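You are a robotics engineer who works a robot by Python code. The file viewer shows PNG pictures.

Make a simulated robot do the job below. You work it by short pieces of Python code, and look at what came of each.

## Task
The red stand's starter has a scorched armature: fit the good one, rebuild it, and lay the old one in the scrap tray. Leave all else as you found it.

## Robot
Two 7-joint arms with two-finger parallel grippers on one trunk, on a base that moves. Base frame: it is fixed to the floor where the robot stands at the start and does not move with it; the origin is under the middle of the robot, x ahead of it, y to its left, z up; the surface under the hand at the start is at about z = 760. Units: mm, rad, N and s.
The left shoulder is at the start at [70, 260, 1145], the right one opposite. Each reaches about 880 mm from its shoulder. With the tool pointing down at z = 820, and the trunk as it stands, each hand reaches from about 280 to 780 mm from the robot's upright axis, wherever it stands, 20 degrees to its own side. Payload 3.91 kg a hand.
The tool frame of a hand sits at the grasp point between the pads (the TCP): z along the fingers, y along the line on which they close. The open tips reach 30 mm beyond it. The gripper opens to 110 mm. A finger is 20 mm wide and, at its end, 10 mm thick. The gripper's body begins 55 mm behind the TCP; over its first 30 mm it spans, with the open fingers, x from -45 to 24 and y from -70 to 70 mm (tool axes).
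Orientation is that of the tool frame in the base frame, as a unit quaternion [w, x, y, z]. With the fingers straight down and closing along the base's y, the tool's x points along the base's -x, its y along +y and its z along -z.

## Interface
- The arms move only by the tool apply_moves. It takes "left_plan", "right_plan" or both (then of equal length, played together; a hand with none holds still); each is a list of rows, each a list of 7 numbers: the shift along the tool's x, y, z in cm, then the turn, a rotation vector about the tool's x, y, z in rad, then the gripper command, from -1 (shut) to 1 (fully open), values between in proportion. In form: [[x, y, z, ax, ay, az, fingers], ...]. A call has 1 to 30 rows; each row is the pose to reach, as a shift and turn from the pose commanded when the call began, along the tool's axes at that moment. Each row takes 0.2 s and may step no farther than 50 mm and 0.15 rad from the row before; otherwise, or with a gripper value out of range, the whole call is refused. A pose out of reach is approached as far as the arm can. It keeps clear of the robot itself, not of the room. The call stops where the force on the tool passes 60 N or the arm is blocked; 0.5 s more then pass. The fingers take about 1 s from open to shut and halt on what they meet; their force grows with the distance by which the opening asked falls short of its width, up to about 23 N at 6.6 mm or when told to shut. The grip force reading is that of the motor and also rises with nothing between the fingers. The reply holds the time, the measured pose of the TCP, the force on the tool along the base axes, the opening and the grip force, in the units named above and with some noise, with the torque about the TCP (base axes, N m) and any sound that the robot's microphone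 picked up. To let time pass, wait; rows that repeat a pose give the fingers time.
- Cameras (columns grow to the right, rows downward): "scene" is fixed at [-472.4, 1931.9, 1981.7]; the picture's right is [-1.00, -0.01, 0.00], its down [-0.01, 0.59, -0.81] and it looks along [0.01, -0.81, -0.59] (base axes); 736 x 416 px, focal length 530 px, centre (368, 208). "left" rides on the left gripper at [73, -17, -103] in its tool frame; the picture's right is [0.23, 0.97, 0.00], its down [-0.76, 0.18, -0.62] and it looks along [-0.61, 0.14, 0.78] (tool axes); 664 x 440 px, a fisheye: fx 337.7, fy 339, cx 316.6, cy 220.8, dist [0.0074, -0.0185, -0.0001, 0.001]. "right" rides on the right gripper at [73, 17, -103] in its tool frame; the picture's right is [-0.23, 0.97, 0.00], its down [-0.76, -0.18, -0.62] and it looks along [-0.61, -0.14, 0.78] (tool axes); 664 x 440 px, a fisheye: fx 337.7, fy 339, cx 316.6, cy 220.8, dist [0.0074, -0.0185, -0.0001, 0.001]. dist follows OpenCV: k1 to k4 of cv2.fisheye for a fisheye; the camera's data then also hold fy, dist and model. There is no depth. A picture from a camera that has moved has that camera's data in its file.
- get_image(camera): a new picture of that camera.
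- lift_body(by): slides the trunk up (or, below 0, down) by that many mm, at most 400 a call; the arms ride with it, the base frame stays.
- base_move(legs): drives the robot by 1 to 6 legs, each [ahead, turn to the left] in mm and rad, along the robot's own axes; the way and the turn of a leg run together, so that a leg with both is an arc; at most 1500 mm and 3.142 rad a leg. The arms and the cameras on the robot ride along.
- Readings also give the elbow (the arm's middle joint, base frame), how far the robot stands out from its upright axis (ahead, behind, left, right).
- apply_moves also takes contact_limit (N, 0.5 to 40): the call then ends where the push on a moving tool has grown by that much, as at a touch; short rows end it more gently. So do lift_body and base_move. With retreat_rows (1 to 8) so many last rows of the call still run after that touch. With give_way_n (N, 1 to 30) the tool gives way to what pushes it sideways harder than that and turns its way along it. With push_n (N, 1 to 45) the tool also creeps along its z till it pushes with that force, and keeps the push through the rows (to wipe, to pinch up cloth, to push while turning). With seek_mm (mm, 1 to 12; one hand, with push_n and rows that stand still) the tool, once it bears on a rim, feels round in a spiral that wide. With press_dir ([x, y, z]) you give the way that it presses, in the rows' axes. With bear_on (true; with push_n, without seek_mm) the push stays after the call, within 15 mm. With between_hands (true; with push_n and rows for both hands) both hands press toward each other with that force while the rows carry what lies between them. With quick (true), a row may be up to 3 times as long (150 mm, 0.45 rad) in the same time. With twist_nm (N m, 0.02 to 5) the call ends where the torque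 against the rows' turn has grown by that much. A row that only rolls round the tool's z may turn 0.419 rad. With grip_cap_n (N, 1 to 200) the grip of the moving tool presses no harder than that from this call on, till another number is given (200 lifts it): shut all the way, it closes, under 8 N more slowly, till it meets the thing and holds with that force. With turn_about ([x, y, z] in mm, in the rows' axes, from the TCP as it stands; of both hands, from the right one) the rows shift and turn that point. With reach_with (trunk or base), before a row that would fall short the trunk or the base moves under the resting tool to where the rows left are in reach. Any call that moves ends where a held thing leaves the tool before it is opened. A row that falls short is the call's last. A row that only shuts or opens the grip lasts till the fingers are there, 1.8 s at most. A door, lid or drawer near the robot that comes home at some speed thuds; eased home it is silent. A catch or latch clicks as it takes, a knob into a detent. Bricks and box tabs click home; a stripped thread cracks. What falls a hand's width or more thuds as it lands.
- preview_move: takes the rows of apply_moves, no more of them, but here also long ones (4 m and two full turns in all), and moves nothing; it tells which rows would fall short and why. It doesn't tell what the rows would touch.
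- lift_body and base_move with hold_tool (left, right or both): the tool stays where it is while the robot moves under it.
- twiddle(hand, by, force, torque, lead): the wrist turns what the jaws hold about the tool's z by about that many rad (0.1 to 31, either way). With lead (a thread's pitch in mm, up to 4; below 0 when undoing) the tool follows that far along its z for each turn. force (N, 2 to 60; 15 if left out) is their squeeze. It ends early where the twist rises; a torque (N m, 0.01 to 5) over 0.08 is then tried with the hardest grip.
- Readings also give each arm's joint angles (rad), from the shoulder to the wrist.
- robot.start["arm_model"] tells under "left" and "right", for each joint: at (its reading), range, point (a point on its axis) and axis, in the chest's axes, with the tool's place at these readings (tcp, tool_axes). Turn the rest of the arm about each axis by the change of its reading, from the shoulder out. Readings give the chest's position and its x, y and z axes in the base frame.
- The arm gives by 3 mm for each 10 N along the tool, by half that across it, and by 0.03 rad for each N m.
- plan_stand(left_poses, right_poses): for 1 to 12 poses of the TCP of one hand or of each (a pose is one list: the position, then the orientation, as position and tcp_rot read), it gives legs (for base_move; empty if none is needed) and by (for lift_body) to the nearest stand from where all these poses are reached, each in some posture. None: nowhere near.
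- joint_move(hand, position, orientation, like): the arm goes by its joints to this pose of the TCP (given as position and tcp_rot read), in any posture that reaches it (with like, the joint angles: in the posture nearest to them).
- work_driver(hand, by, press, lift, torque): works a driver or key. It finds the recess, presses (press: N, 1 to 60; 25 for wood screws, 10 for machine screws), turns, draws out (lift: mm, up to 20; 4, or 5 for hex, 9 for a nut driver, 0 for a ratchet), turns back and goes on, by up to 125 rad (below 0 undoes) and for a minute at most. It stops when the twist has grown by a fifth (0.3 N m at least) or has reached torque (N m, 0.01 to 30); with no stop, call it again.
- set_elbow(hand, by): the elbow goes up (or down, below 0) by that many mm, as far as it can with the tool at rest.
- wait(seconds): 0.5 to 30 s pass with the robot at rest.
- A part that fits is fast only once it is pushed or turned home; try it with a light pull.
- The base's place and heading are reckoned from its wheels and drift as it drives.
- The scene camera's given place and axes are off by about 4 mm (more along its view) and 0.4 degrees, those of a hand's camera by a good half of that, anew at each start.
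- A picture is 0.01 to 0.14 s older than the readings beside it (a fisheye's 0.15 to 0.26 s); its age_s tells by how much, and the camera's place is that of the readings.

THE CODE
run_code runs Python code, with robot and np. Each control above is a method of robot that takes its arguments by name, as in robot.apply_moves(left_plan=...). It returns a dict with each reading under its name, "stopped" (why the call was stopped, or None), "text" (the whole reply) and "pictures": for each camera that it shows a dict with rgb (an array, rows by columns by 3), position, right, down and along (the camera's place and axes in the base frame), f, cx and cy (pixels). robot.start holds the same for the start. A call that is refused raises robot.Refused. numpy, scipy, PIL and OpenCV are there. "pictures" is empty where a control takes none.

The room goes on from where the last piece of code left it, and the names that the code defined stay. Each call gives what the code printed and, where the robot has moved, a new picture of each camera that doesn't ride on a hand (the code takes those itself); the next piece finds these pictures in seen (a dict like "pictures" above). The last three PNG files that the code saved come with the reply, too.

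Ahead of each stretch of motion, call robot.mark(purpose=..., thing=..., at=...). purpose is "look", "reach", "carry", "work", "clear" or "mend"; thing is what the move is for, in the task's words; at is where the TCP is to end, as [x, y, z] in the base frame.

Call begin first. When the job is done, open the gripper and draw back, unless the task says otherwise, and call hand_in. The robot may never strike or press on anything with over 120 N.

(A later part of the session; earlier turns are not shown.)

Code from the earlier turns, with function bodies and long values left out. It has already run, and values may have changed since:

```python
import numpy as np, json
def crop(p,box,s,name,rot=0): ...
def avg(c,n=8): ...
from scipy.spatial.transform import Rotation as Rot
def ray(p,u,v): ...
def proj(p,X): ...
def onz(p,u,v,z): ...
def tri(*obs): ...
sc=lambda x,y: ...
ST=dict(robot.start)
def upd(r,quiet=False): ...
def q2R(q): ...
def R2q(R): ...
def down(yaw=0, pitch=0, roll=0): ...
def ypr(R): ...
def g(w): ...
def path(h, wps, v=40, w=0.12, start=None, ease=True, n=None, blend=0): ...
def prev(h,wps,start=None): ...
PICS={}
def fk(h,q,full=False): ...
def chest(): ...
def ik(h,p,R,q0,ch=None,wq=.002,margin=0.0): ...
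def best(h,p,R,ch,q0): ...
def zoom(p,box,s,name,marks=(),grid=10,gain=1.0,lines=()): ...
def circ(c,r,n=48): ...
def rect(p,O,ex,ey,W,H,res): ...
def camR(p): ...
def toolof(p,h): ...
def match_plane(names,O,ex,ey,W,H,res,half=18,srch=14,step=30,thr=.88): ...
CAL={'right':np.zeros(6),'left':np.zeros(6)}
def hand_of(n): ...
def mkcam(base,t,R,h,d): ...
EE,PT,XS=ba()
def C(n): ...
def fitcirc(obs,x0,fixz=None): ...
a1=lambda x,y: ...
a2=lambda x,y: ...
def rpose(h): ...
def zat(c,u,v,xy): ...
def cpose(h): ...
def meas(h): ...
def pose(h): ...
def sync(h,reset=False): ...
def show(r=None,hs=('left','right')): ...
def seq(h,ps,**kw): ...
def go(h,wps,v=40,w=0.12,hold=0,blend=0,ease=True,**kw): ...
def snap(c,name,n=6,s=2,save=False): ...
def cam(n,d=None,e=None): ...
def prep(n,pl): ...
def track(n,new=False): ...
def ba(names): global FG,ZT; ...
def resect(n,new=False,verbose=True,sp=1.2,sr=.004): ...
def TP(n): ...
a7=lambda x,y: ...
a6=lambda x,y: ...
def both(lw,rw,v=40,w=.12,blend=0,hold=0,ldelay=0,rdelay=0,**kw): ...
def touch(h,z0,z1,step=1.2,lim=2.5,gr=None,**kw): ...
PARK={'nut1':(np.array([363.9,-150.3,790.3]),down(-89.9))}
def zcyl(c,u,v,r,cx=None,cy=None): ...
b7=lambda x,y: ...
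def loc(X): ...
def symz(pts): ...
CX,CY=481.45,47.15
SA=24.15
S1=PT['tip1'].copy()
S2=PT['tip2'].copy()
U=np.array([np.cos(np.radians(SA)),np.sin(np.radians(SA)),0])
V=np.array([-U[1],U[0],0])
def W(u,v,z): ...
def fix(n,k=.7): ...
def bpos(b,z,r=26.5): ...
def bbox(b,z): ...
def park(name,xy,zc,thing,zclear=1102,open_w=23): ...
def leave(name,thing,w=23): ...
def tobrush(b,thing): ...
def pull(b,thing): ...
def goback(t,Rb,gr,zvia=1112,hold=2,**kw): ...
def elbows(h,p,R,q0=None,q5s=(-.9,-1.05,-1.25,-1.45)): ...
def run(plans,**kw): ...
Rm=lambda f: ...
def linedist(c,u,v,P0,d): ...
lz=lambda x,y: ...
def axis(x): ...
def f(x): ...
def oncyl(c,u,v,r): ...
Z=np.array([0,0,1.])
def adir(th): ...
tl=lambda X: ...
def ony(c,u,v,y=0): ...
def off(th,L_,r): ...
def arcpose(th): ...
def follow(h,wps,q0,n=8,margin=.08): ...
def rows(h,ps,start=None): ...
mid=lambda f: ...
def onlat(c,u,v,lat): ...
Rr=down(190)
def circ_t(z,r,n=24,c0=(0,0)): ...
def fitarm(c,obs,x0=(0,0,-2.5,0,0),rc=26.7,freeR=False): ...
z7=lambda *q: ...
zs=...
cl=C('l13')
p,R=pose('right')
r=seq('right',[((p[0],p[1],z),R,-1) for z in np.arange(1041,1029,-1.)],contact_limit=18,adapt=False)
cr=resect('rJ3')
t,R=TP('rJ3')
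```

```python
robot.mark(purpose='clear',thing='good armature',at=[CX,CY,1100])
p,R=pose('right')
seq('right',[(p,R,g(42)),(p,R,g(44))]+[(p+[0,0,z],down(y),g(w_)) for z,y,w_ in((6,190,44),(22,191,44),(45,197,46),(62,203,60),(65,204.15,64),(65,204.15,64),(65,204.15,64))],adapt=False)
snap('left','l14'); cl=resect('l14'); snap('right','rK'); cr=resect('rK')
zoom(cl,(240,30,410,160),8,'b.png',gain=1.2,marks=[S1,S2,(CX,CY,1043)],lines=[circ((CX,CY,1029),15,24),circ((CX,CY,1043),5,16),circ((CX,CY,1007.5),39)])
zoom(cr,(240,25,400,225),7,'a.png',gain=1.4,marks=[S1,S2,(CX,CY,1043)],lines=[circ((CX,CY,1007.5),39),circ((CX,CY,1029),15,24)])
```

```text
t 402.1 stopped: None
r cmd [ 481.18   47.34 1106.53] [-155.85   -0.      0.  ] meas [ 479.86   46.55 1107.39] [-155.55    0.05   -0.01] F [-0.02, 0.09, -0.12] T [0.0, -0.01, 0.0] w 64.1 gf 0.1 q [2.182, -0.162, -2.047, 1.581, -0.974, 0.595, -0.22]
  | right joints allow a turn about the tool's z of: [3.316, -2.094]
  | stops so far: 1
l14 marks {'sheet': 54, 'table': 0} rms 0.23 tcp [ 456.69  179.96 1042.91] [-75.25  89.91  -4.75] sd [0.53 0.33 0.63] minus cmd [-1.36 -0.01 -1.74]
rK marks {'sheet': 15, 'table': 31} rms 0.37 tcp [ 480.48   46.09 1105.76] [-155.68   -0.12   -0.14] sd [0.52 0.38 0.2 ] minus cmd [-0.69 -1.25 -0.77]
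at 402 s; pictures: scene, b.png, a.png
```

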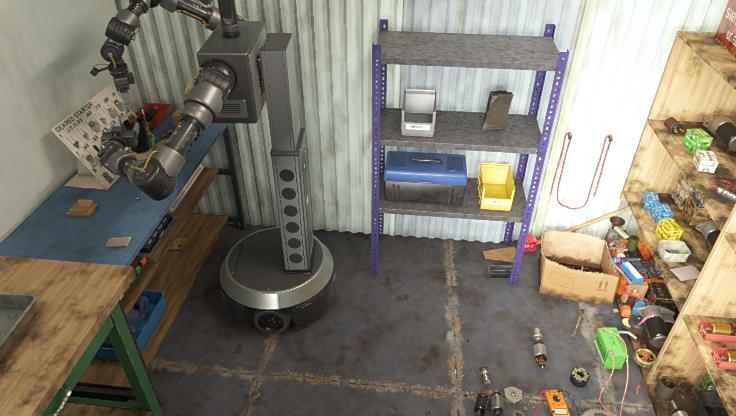

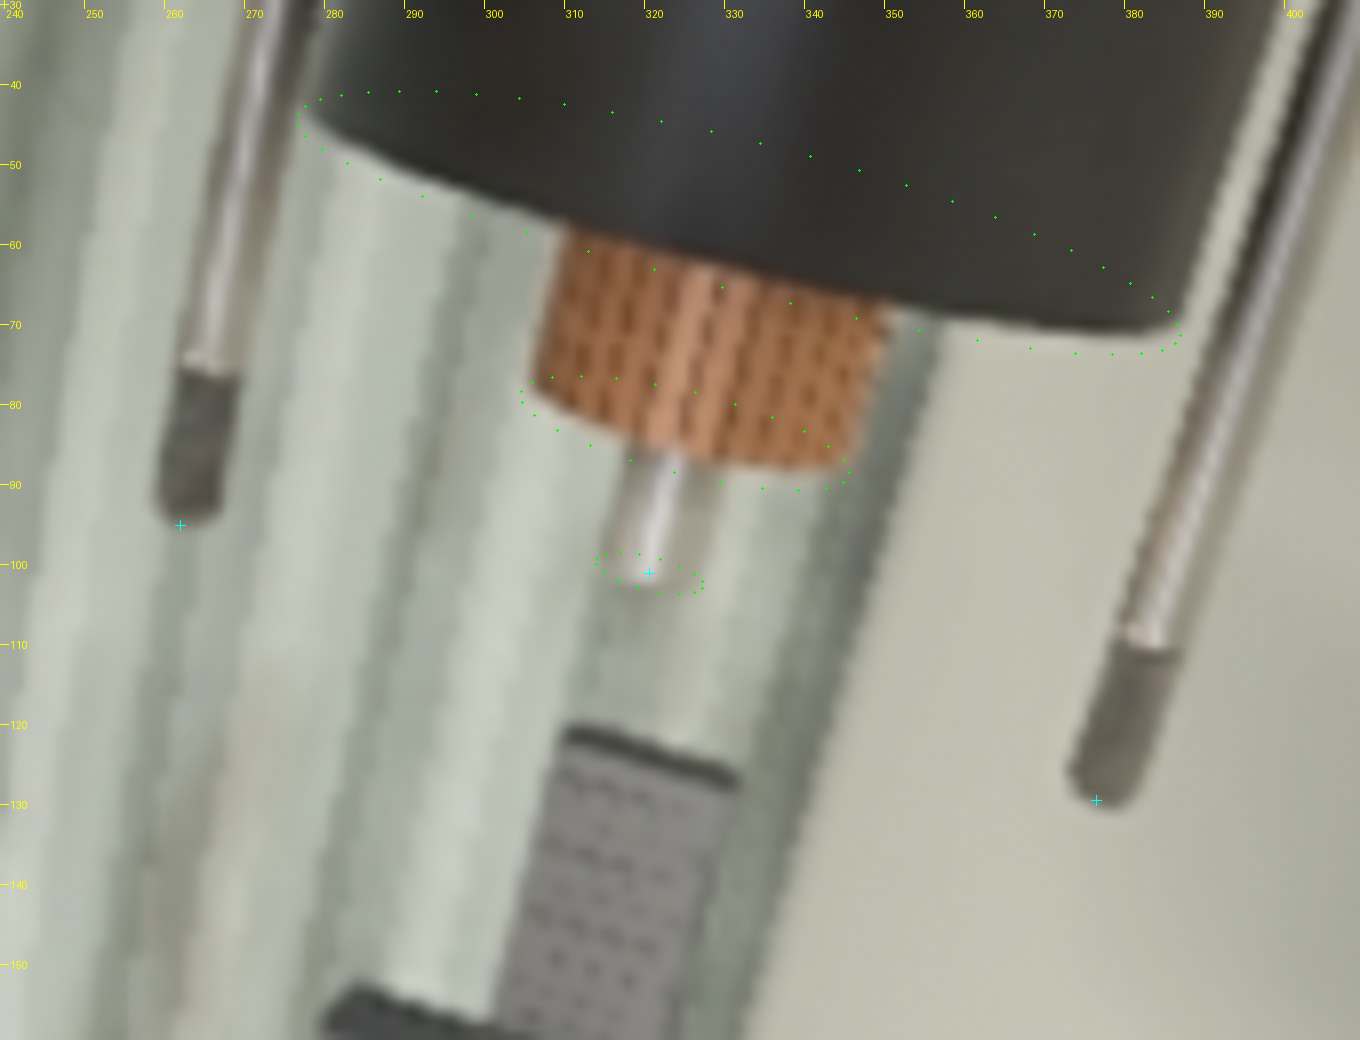

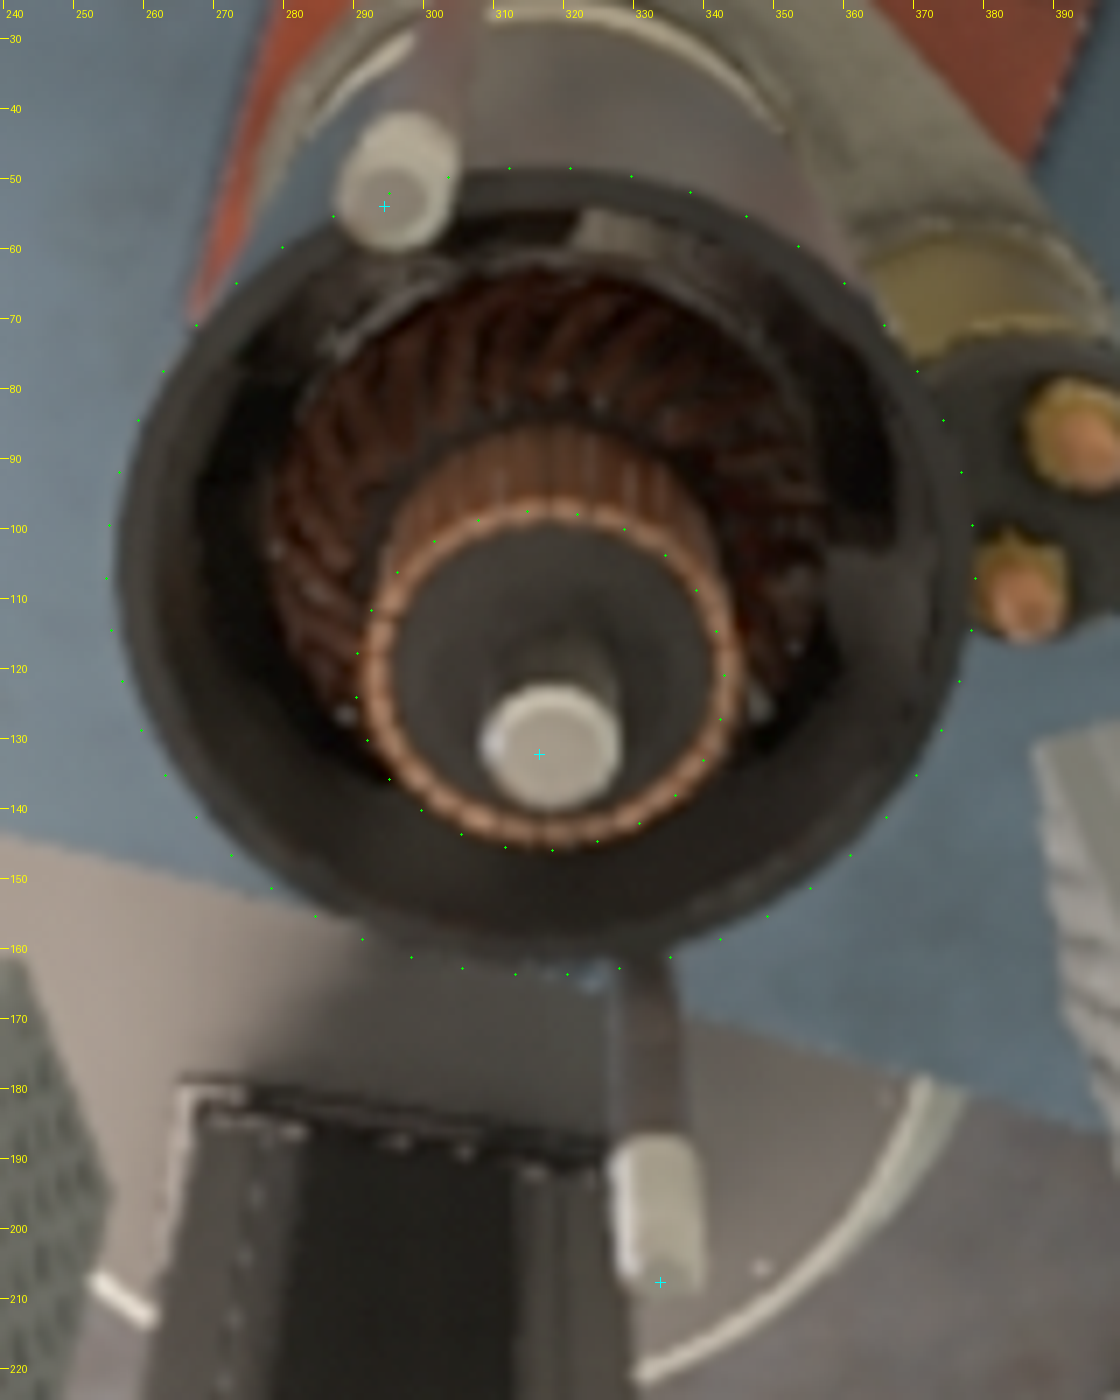

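```python
fix('rK',.7)
def fetch(name,thing,w_,hover=22,via=None,**kw):
    p,R=pose('right'); t,Rb=PARK[name]; Rb=down(ypr(Rb)[0]); Rm=lambda f:R*Rot.from_rotvec(f*(R.inv()*Rb).as_rotvec())
    robot.mark(purpose='reach',thing=thing,at=list(t))
    wp=[] if p[2]>1100 else [((p[0],p[1],1106),R)]
    wp+=[((p[0]+.15*(t[0]-p[0]),p[1]-60,1112),Rm(.1)),((t[0]+.2*(p[0]-t[0]),-160,1045),Rm(.5),g(w_))]+(via or [((t[0],min(t[1]+15,-160) if t[1]<-170 else t[1],915),Rm(.9))])+[(t+[0,0,hover+38],Rb),(t+[0,0,hover],Rb)]
    go('right',wp,blend=.55,hold=2,**kw); print('elbow',ST['right_elbow'])
    return snap('right','rf'+name)
c=fetch('plate','brush plate',76)
ct=mkcam(PICS['rfplate'],np.zeros(3),Rot.identity(),'right',CAL['right'])
def hold_t(z,x0=0,y0=0): return [(x0+a*8.4,y0+b*32.3,z) for a in(1,-1) for b in(1,-1)]+[(x0+b*32.3,y0+a*8.4,z) for a in(1,-1) for b in(1,-1)]
zoom(ct,(220,30,420,250),6,'a.png',gain=1.5,marks=hold_t(25.3+22,-1))
zoom(mkcam(PICS['rgP'],np.zeros(3),Rot.identity(),'right',CAL['right']),(220,30,420,250),5,'b.png',gain=1.5,marks=hold_t(25.3,-1))
```

```text
t 406.1 stopped: None
r cmd [ 484.51 -284.12  822.2 ] [-155.59    0.03    0.07] meas [ 484.6  -284.09  820.7 ] [-155.61    0.12    0.29] F [-0.26, 0.04, 0.12] T [0.02, 0.01, 0.0] w 75.7 gf 0.0 q [1.527, 0.606, -2.15, 1.74, -0.981, -0.133, -0.894]
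  | right joints allow a turn about the tool's z of: [4.014, -2.094]
  | stops so far: 1
elbow [394.2, -453.1, 1216.8]
at 406 s; pictures: scene, a.png, b.png
```

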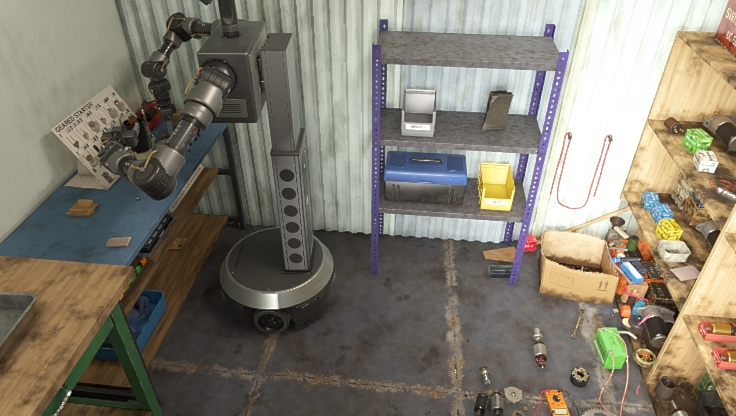

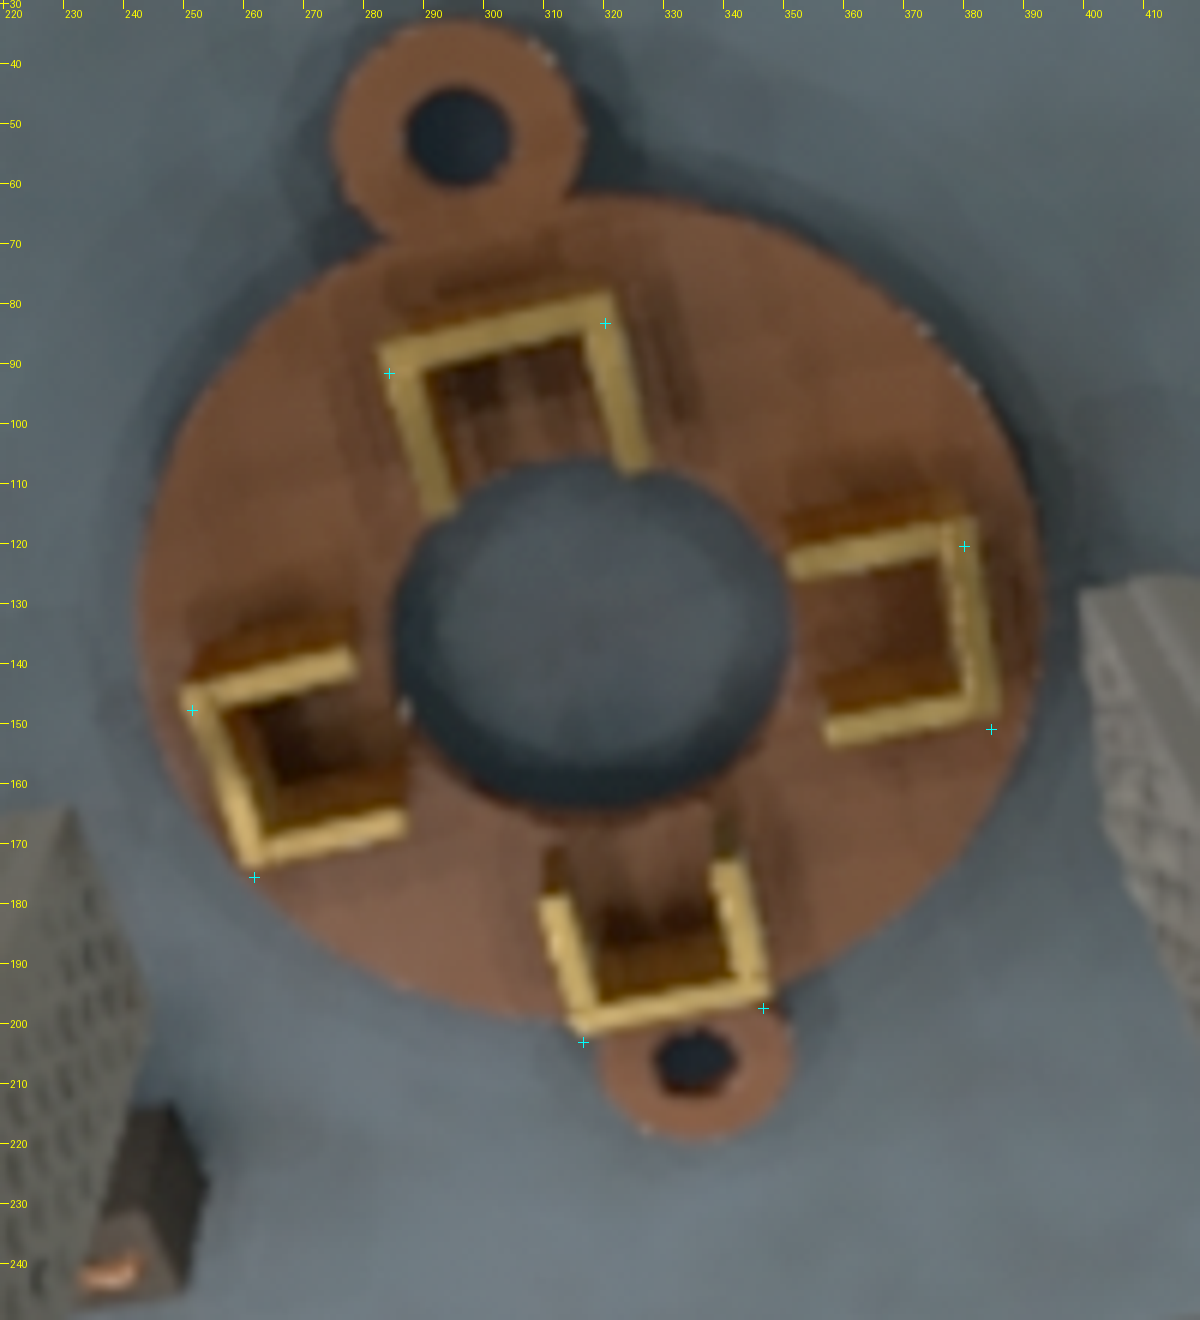

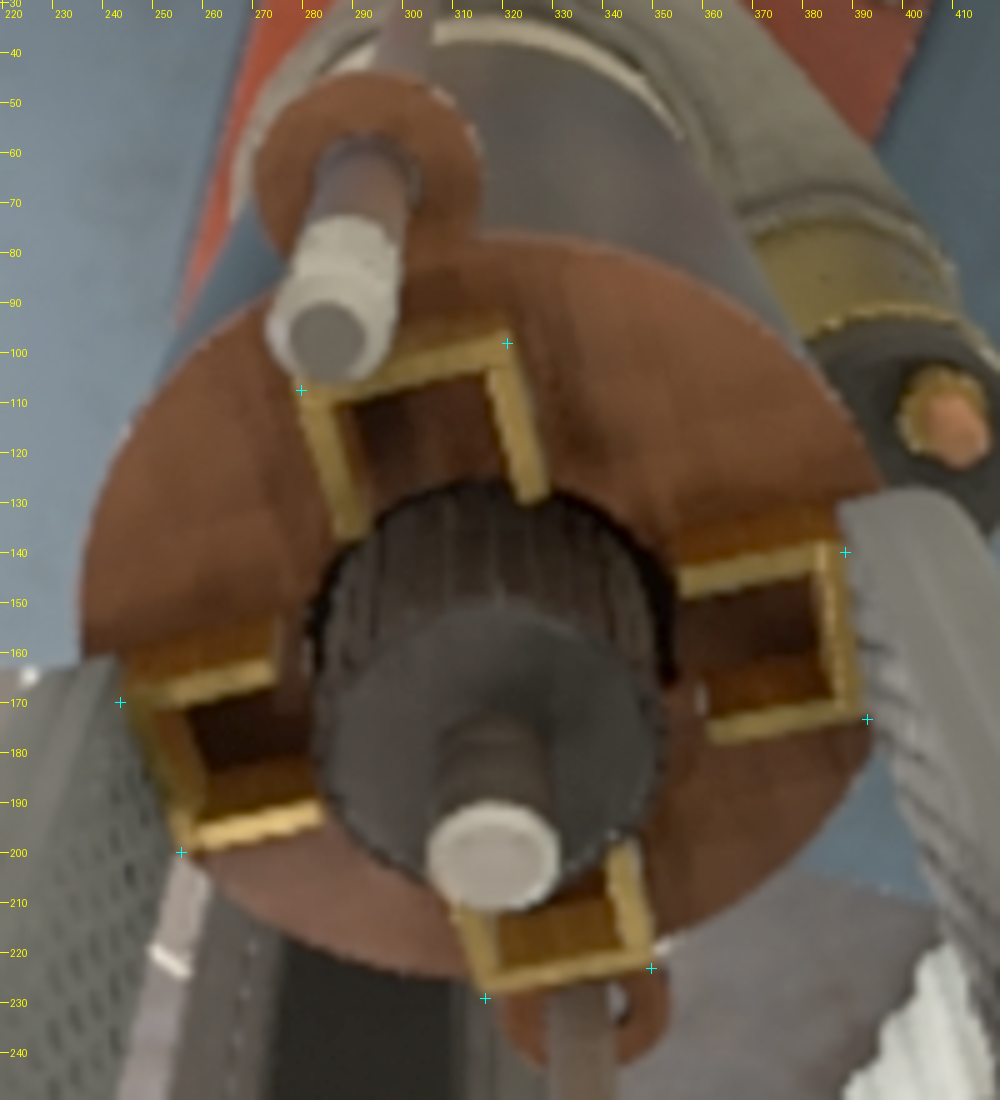

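```python
p,R=pose('right'); p=p+R.apply((1.2,0,0))
r=seq('right',[(p-Z*dz,R,g(74)) for dz in(4,9,14,17.5,19.5,20.7)],contact_limit=3,adapt=False)
p,R=pose('right'); seq('right',[(p,R,-1)]*2,adapt=False,quiet=True); print('w',ST['right_grip_width'])
assert 63<ST['right_grip_width']<65.5
def bring(t,Rb,zvia=1115,hold=2,first=None):
    p,R=pose('right'); t=np.array(t,float); Rm=lambda f:R*Rot.from_rotvec(f*(R.inv()*Rb).as_rotvec())
    wp=[(p+[0,0,45],R),(first or (p[0],min(p[1]+15,-160) if p[1]<-170 else p[1],915),Rm(.15)),((p[0]+.25*(t[0]-p[0]),-160,zvia-60),Rm(.5)),((t[0]+.15*(p[0]-t[0]),t[1]-70,zvia+3),Rm(.9)),((t[0],t[1],max(zvia-4,t[2])),Rb),(t,Rb)]
    return go('right',wp,blend=.5,hold=hold)
robot.mark(purpose='carry',thing='brush plate, onto the studs',at=[CX,CY,1045])
bring(W(0,-.4,1098),down(SA+180),zvia=1118)
snap('right','rP1'); cr=resect('rP1'); print(loc(TP('rP1')[0])); snap('left','l15'); cl=C('l15')
zoom(cr,(220,20,420,270),6,'a.png',gain=1.4,marks=[S1,S2,(CX,CY,1043)])
zoom(cl,(240,50,410,190),8,'b.png',gain=1.2,marks=[S1,S2])
```

```text
t 407.7 stopped: None
r cmd [ 485.6  -283.62  801.5 ] [-155.59    0.03    0.07] meas [ 485.15 -282.92  800.54] [-155.51    0.1     0.23] F [-0.2, -0.2, 0.3] T [0.01, 0.0, 0.01] w 74.6 gf 0.1 q [1.484, 0.588, -2.154, 1.689, -0.953, -0.143, -0.92]
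  | right joints allow a turn about the tool's z of: [4.014, -2.094]
  | stops so far: 1
w 64.1
t 412.6 stopped: None
r cmd [ 481.27   47.37 1098.18] [-155.77    0.04    0.06] meas [ 480.25   49.11 1098.72] [-155.53    0.17    0.25] F [-0.25, -0.17, -0.39] T [0.05, 0.01, -0.01] w 64.1 gf 22.7 q [2.059, -0.141, -1.892, 1.527, -1.199, 0.501, -0.314]
  | right joints allow a turn about the tool's z of: [3.316, -2.967]
  | stops so far: 1
rP1 marks {'sheet': 15, 'table': 38} rms 0.36 tcp [ 480.98   48.88 1098.73] [-155.63    0.05    0.1 ] sd [0.5  0.38 0.19] minus cmd [-0.29  1.51  0.55]
[   0.28    1.77 1098.73]
at 413 s; pictures: scene, a.png, b.png
```

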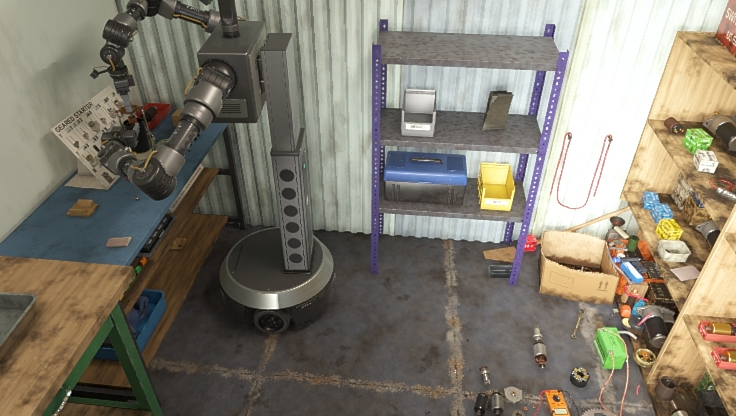

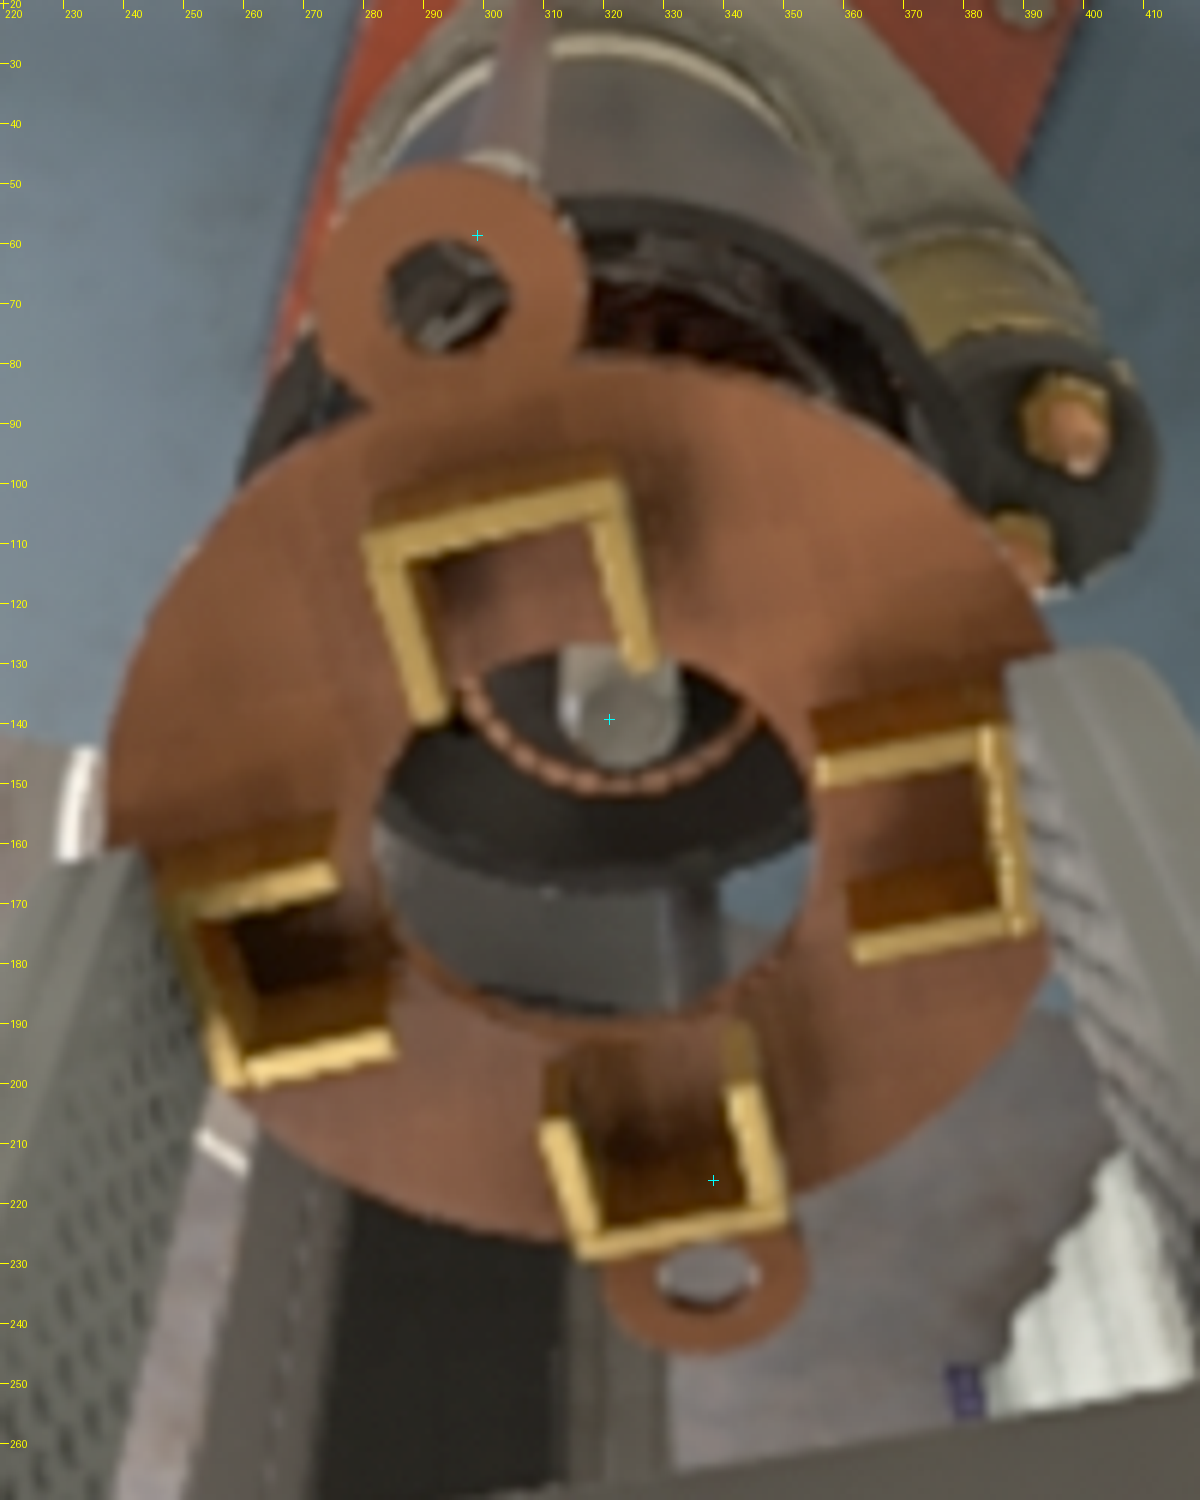

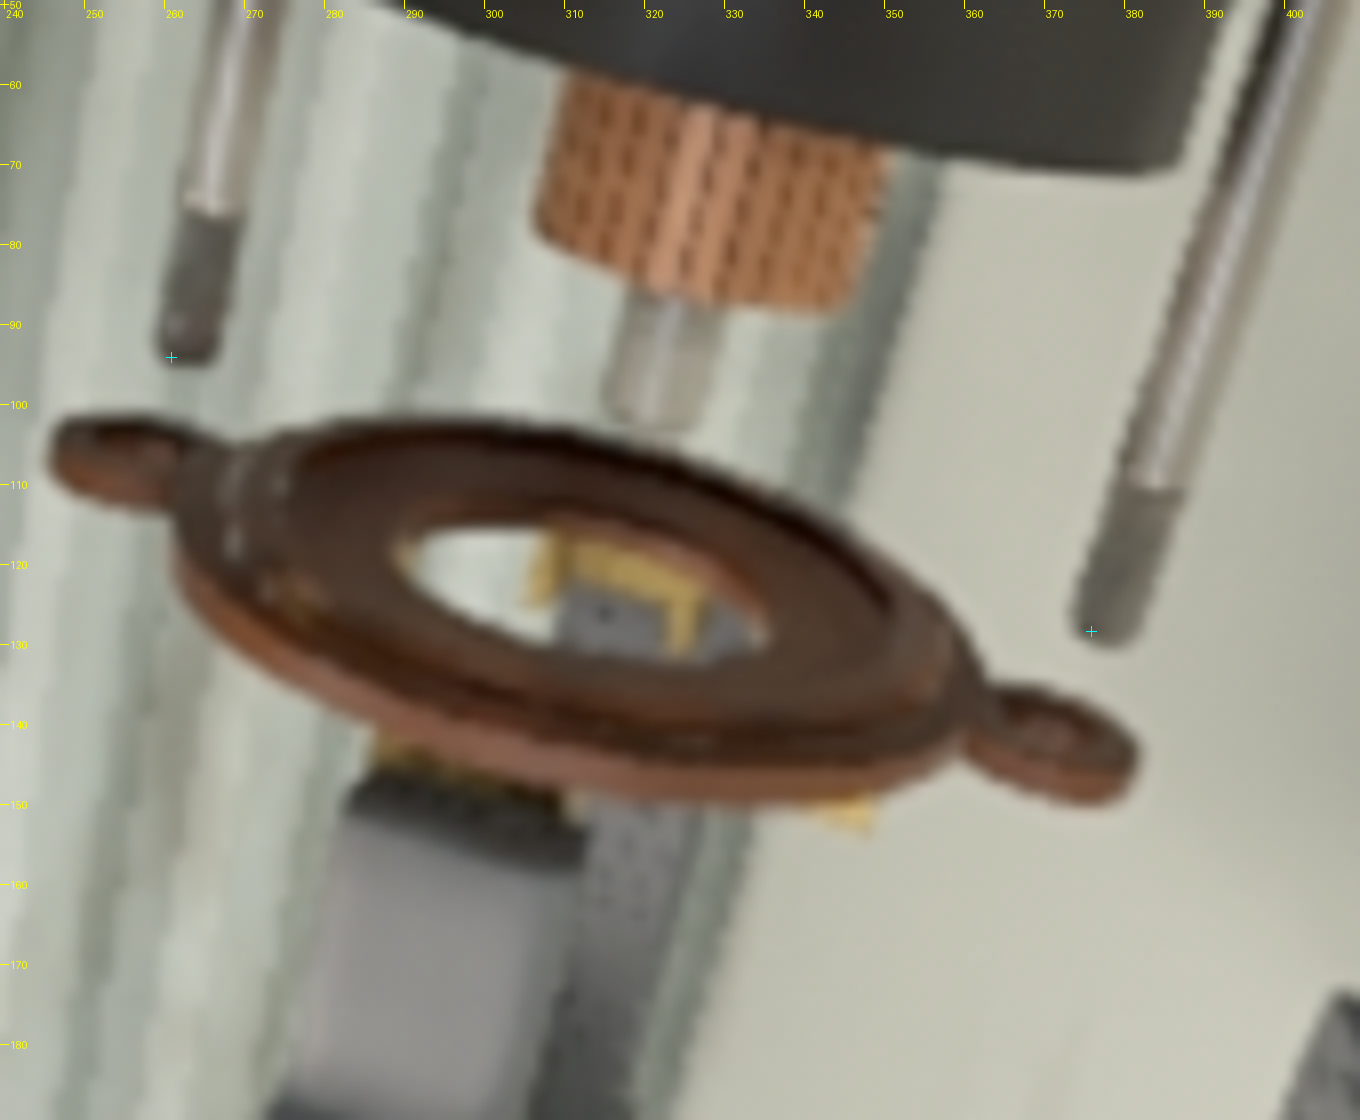

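```python
fix('rP1',1.0); Rb=down(SA+180.1)
seq('right',[(W(1.6,-.8,z),Rb,-1) for z in(1096,1092.5,1090,1090,1090)],adapt=False)
snap('right','rP2'); cr=resect('rP2'); print(loc(TP('rP2')[0])); snap('left','l16'); EE['l16']=EE['l14']+np.r_[PICS['l14']['est'][0]-PICS['l16']['est'][0],(PICS['l14']['est'][1]*PICS['l16']['est'][1].inv()).as_rotvec()]; cl=C('l16')
zoom(cr,(220,20,420,270),6,'a.png',gain=1.4,marks=[S1,S2,(CX,CY,1043)])
zc=TP('rP2')[0][2]-37.5
zoom(cl,(240,50,410,190),8,'b.png',gain=1.5,marks=[S1,S2],lines=[circ((*S1[:2],zc),9.5,20),circ((*S2[:2],zc),9.5,20),circ((CX,CY,zc),39)])
```

```text
t 414.3 stopped: None
r cmd [ 483.24   47.07 1090.  ] [-155.75   -0.      0.  ] meas [ 483.87   46.29 1089.62] [-155.93    0.07    0.17] F [-0.04, 0.58, -0.37] T [0.07, 0.0, 0.01] w 64.1 gf 23.6 q [2.053, -0.138, -1.916, 1.538, -1.173, 0.489, -0.3]
  | right joints allow a turn about the tool's z of: [3.316, -2.967]
  | stops so far: 1
rP2 marks {'sheet': 15, 'table': 38} rms 0.34 tcp [ 484.53   46.07 1089.14] [-156.08    0.05    0.11] sd [0.48 0.37 0.18] minus cmd [ 1.29 -1.   -0.86]
[   2.37   -2.25 1089.14]
at 414 s; pictures: scene, a.png, b.png
```

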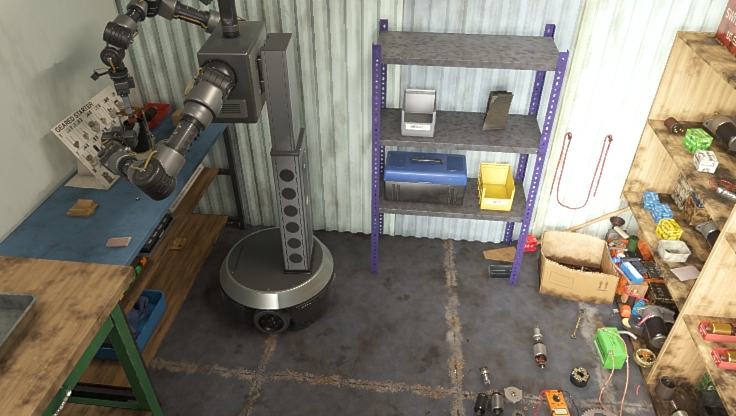

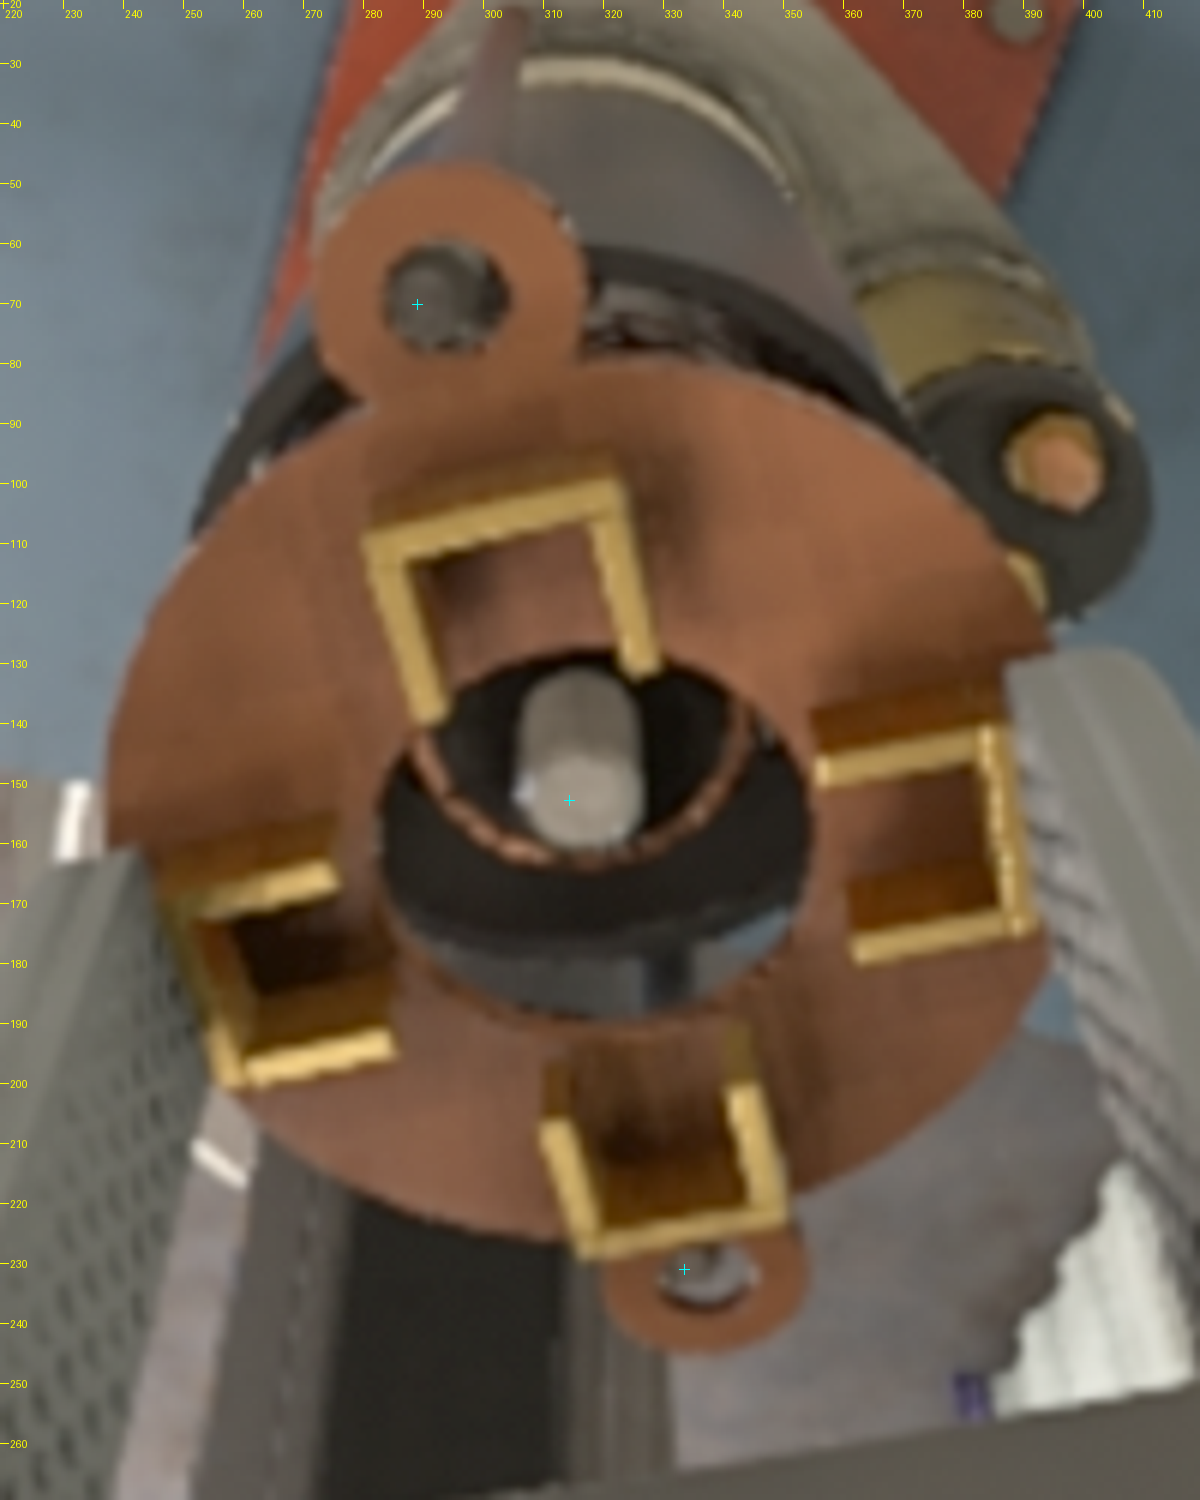

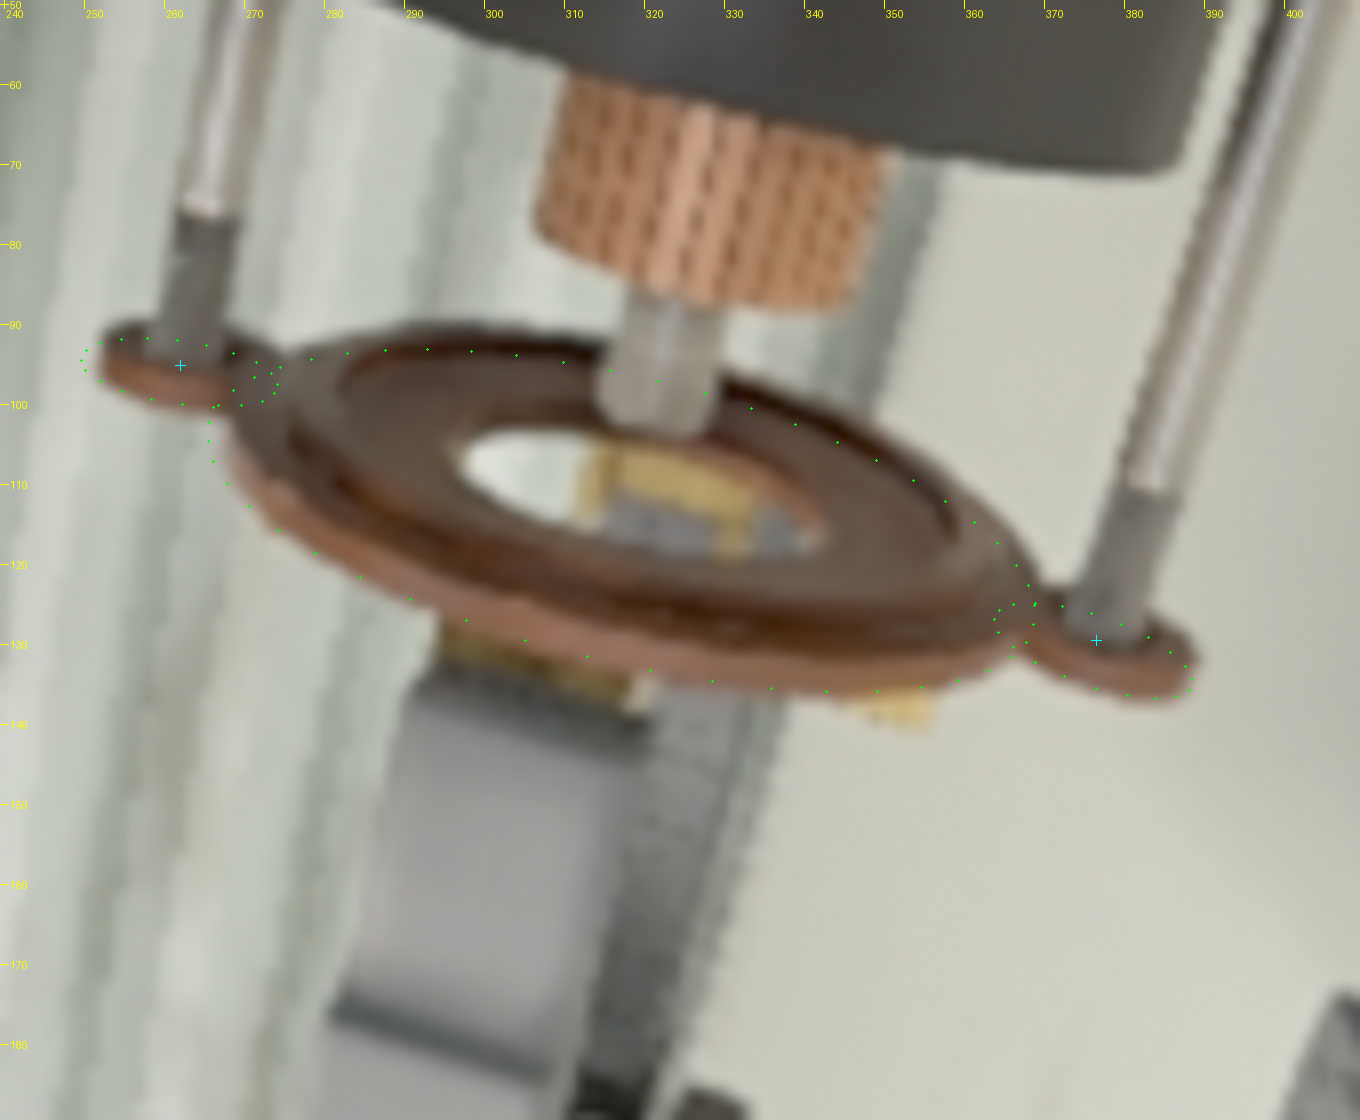

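```python
p,R=pose('right'); p=p-.5*U+1.1*V
r=seq('right',[((p[0],p[1],z),R,-1) for z in(1090,1089,1087.5,1086,1084,1081,1078,1074,1070,1067,1064,1061,1058,1055,1053,1053,1053)],contact_limit=8,adapt=False)
def lsnap(n):
    snap('left',n); EE[n]=EE['l14']+np.r_[PICS['l14']['est'][0]-PICS[n]['est'][0],(PICS['l14']['est'][1]*PICS[n]['est'][1].inv()).as_rotvec()]; return C(n)
snap('right','rP3'); cr=resect('rP3'); print(loc(TP('rP3')[0])); cl=lsnap('l17')
zoom(cr,(220,20,420,270),6,'a.png',gain=1.4,marks=[S1,S2,(CX,CY,1043)])
zoom(cl,(240,20,410,160),8,'b.png',gain=1.5,marks=[S1,S2])
```

```text
t 415.9 stopped: stopped in row 6 (right hand): the force on the tool changed by as much as was asked; the commanded pose now lies on the row's line, as far along as the tool got
r cmd [ 483.02   46.07 1087.69] [-156.08   -0.06   -0.07] meas [ 483.02   46.07 1087.69] [-156.08   -0.06   -0.07] F [0.3, 2.6, -1.6] T [0.1, -0.06, -0.07] w 64.1 gf 22.7 q [2.047, -0.136, -1.913, 1.541, -1.171, 0.483, -0.295]
  | right joints allow a turn about the tool's z of: [3.316, -2.967]
  | stops so far: 1
  | stopped in row 6 (right hand): the force on the tool changed by as much as was asked; the commanded pose now lies on the row's line, as far along as the tool got
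rP3 marks {'sheet': 15, 'table': 40} rms 0.33 tcp [ 483.86   46.53 1087.25] [-156.07   -0.02   -0.21] sd [0.48 0.37 0.17] minus cmd [ 0.84  0.46 -0.43]
[   1.94   -1.55 1087.25]
at 416 s; pictures: scene, a.png, b.png
```

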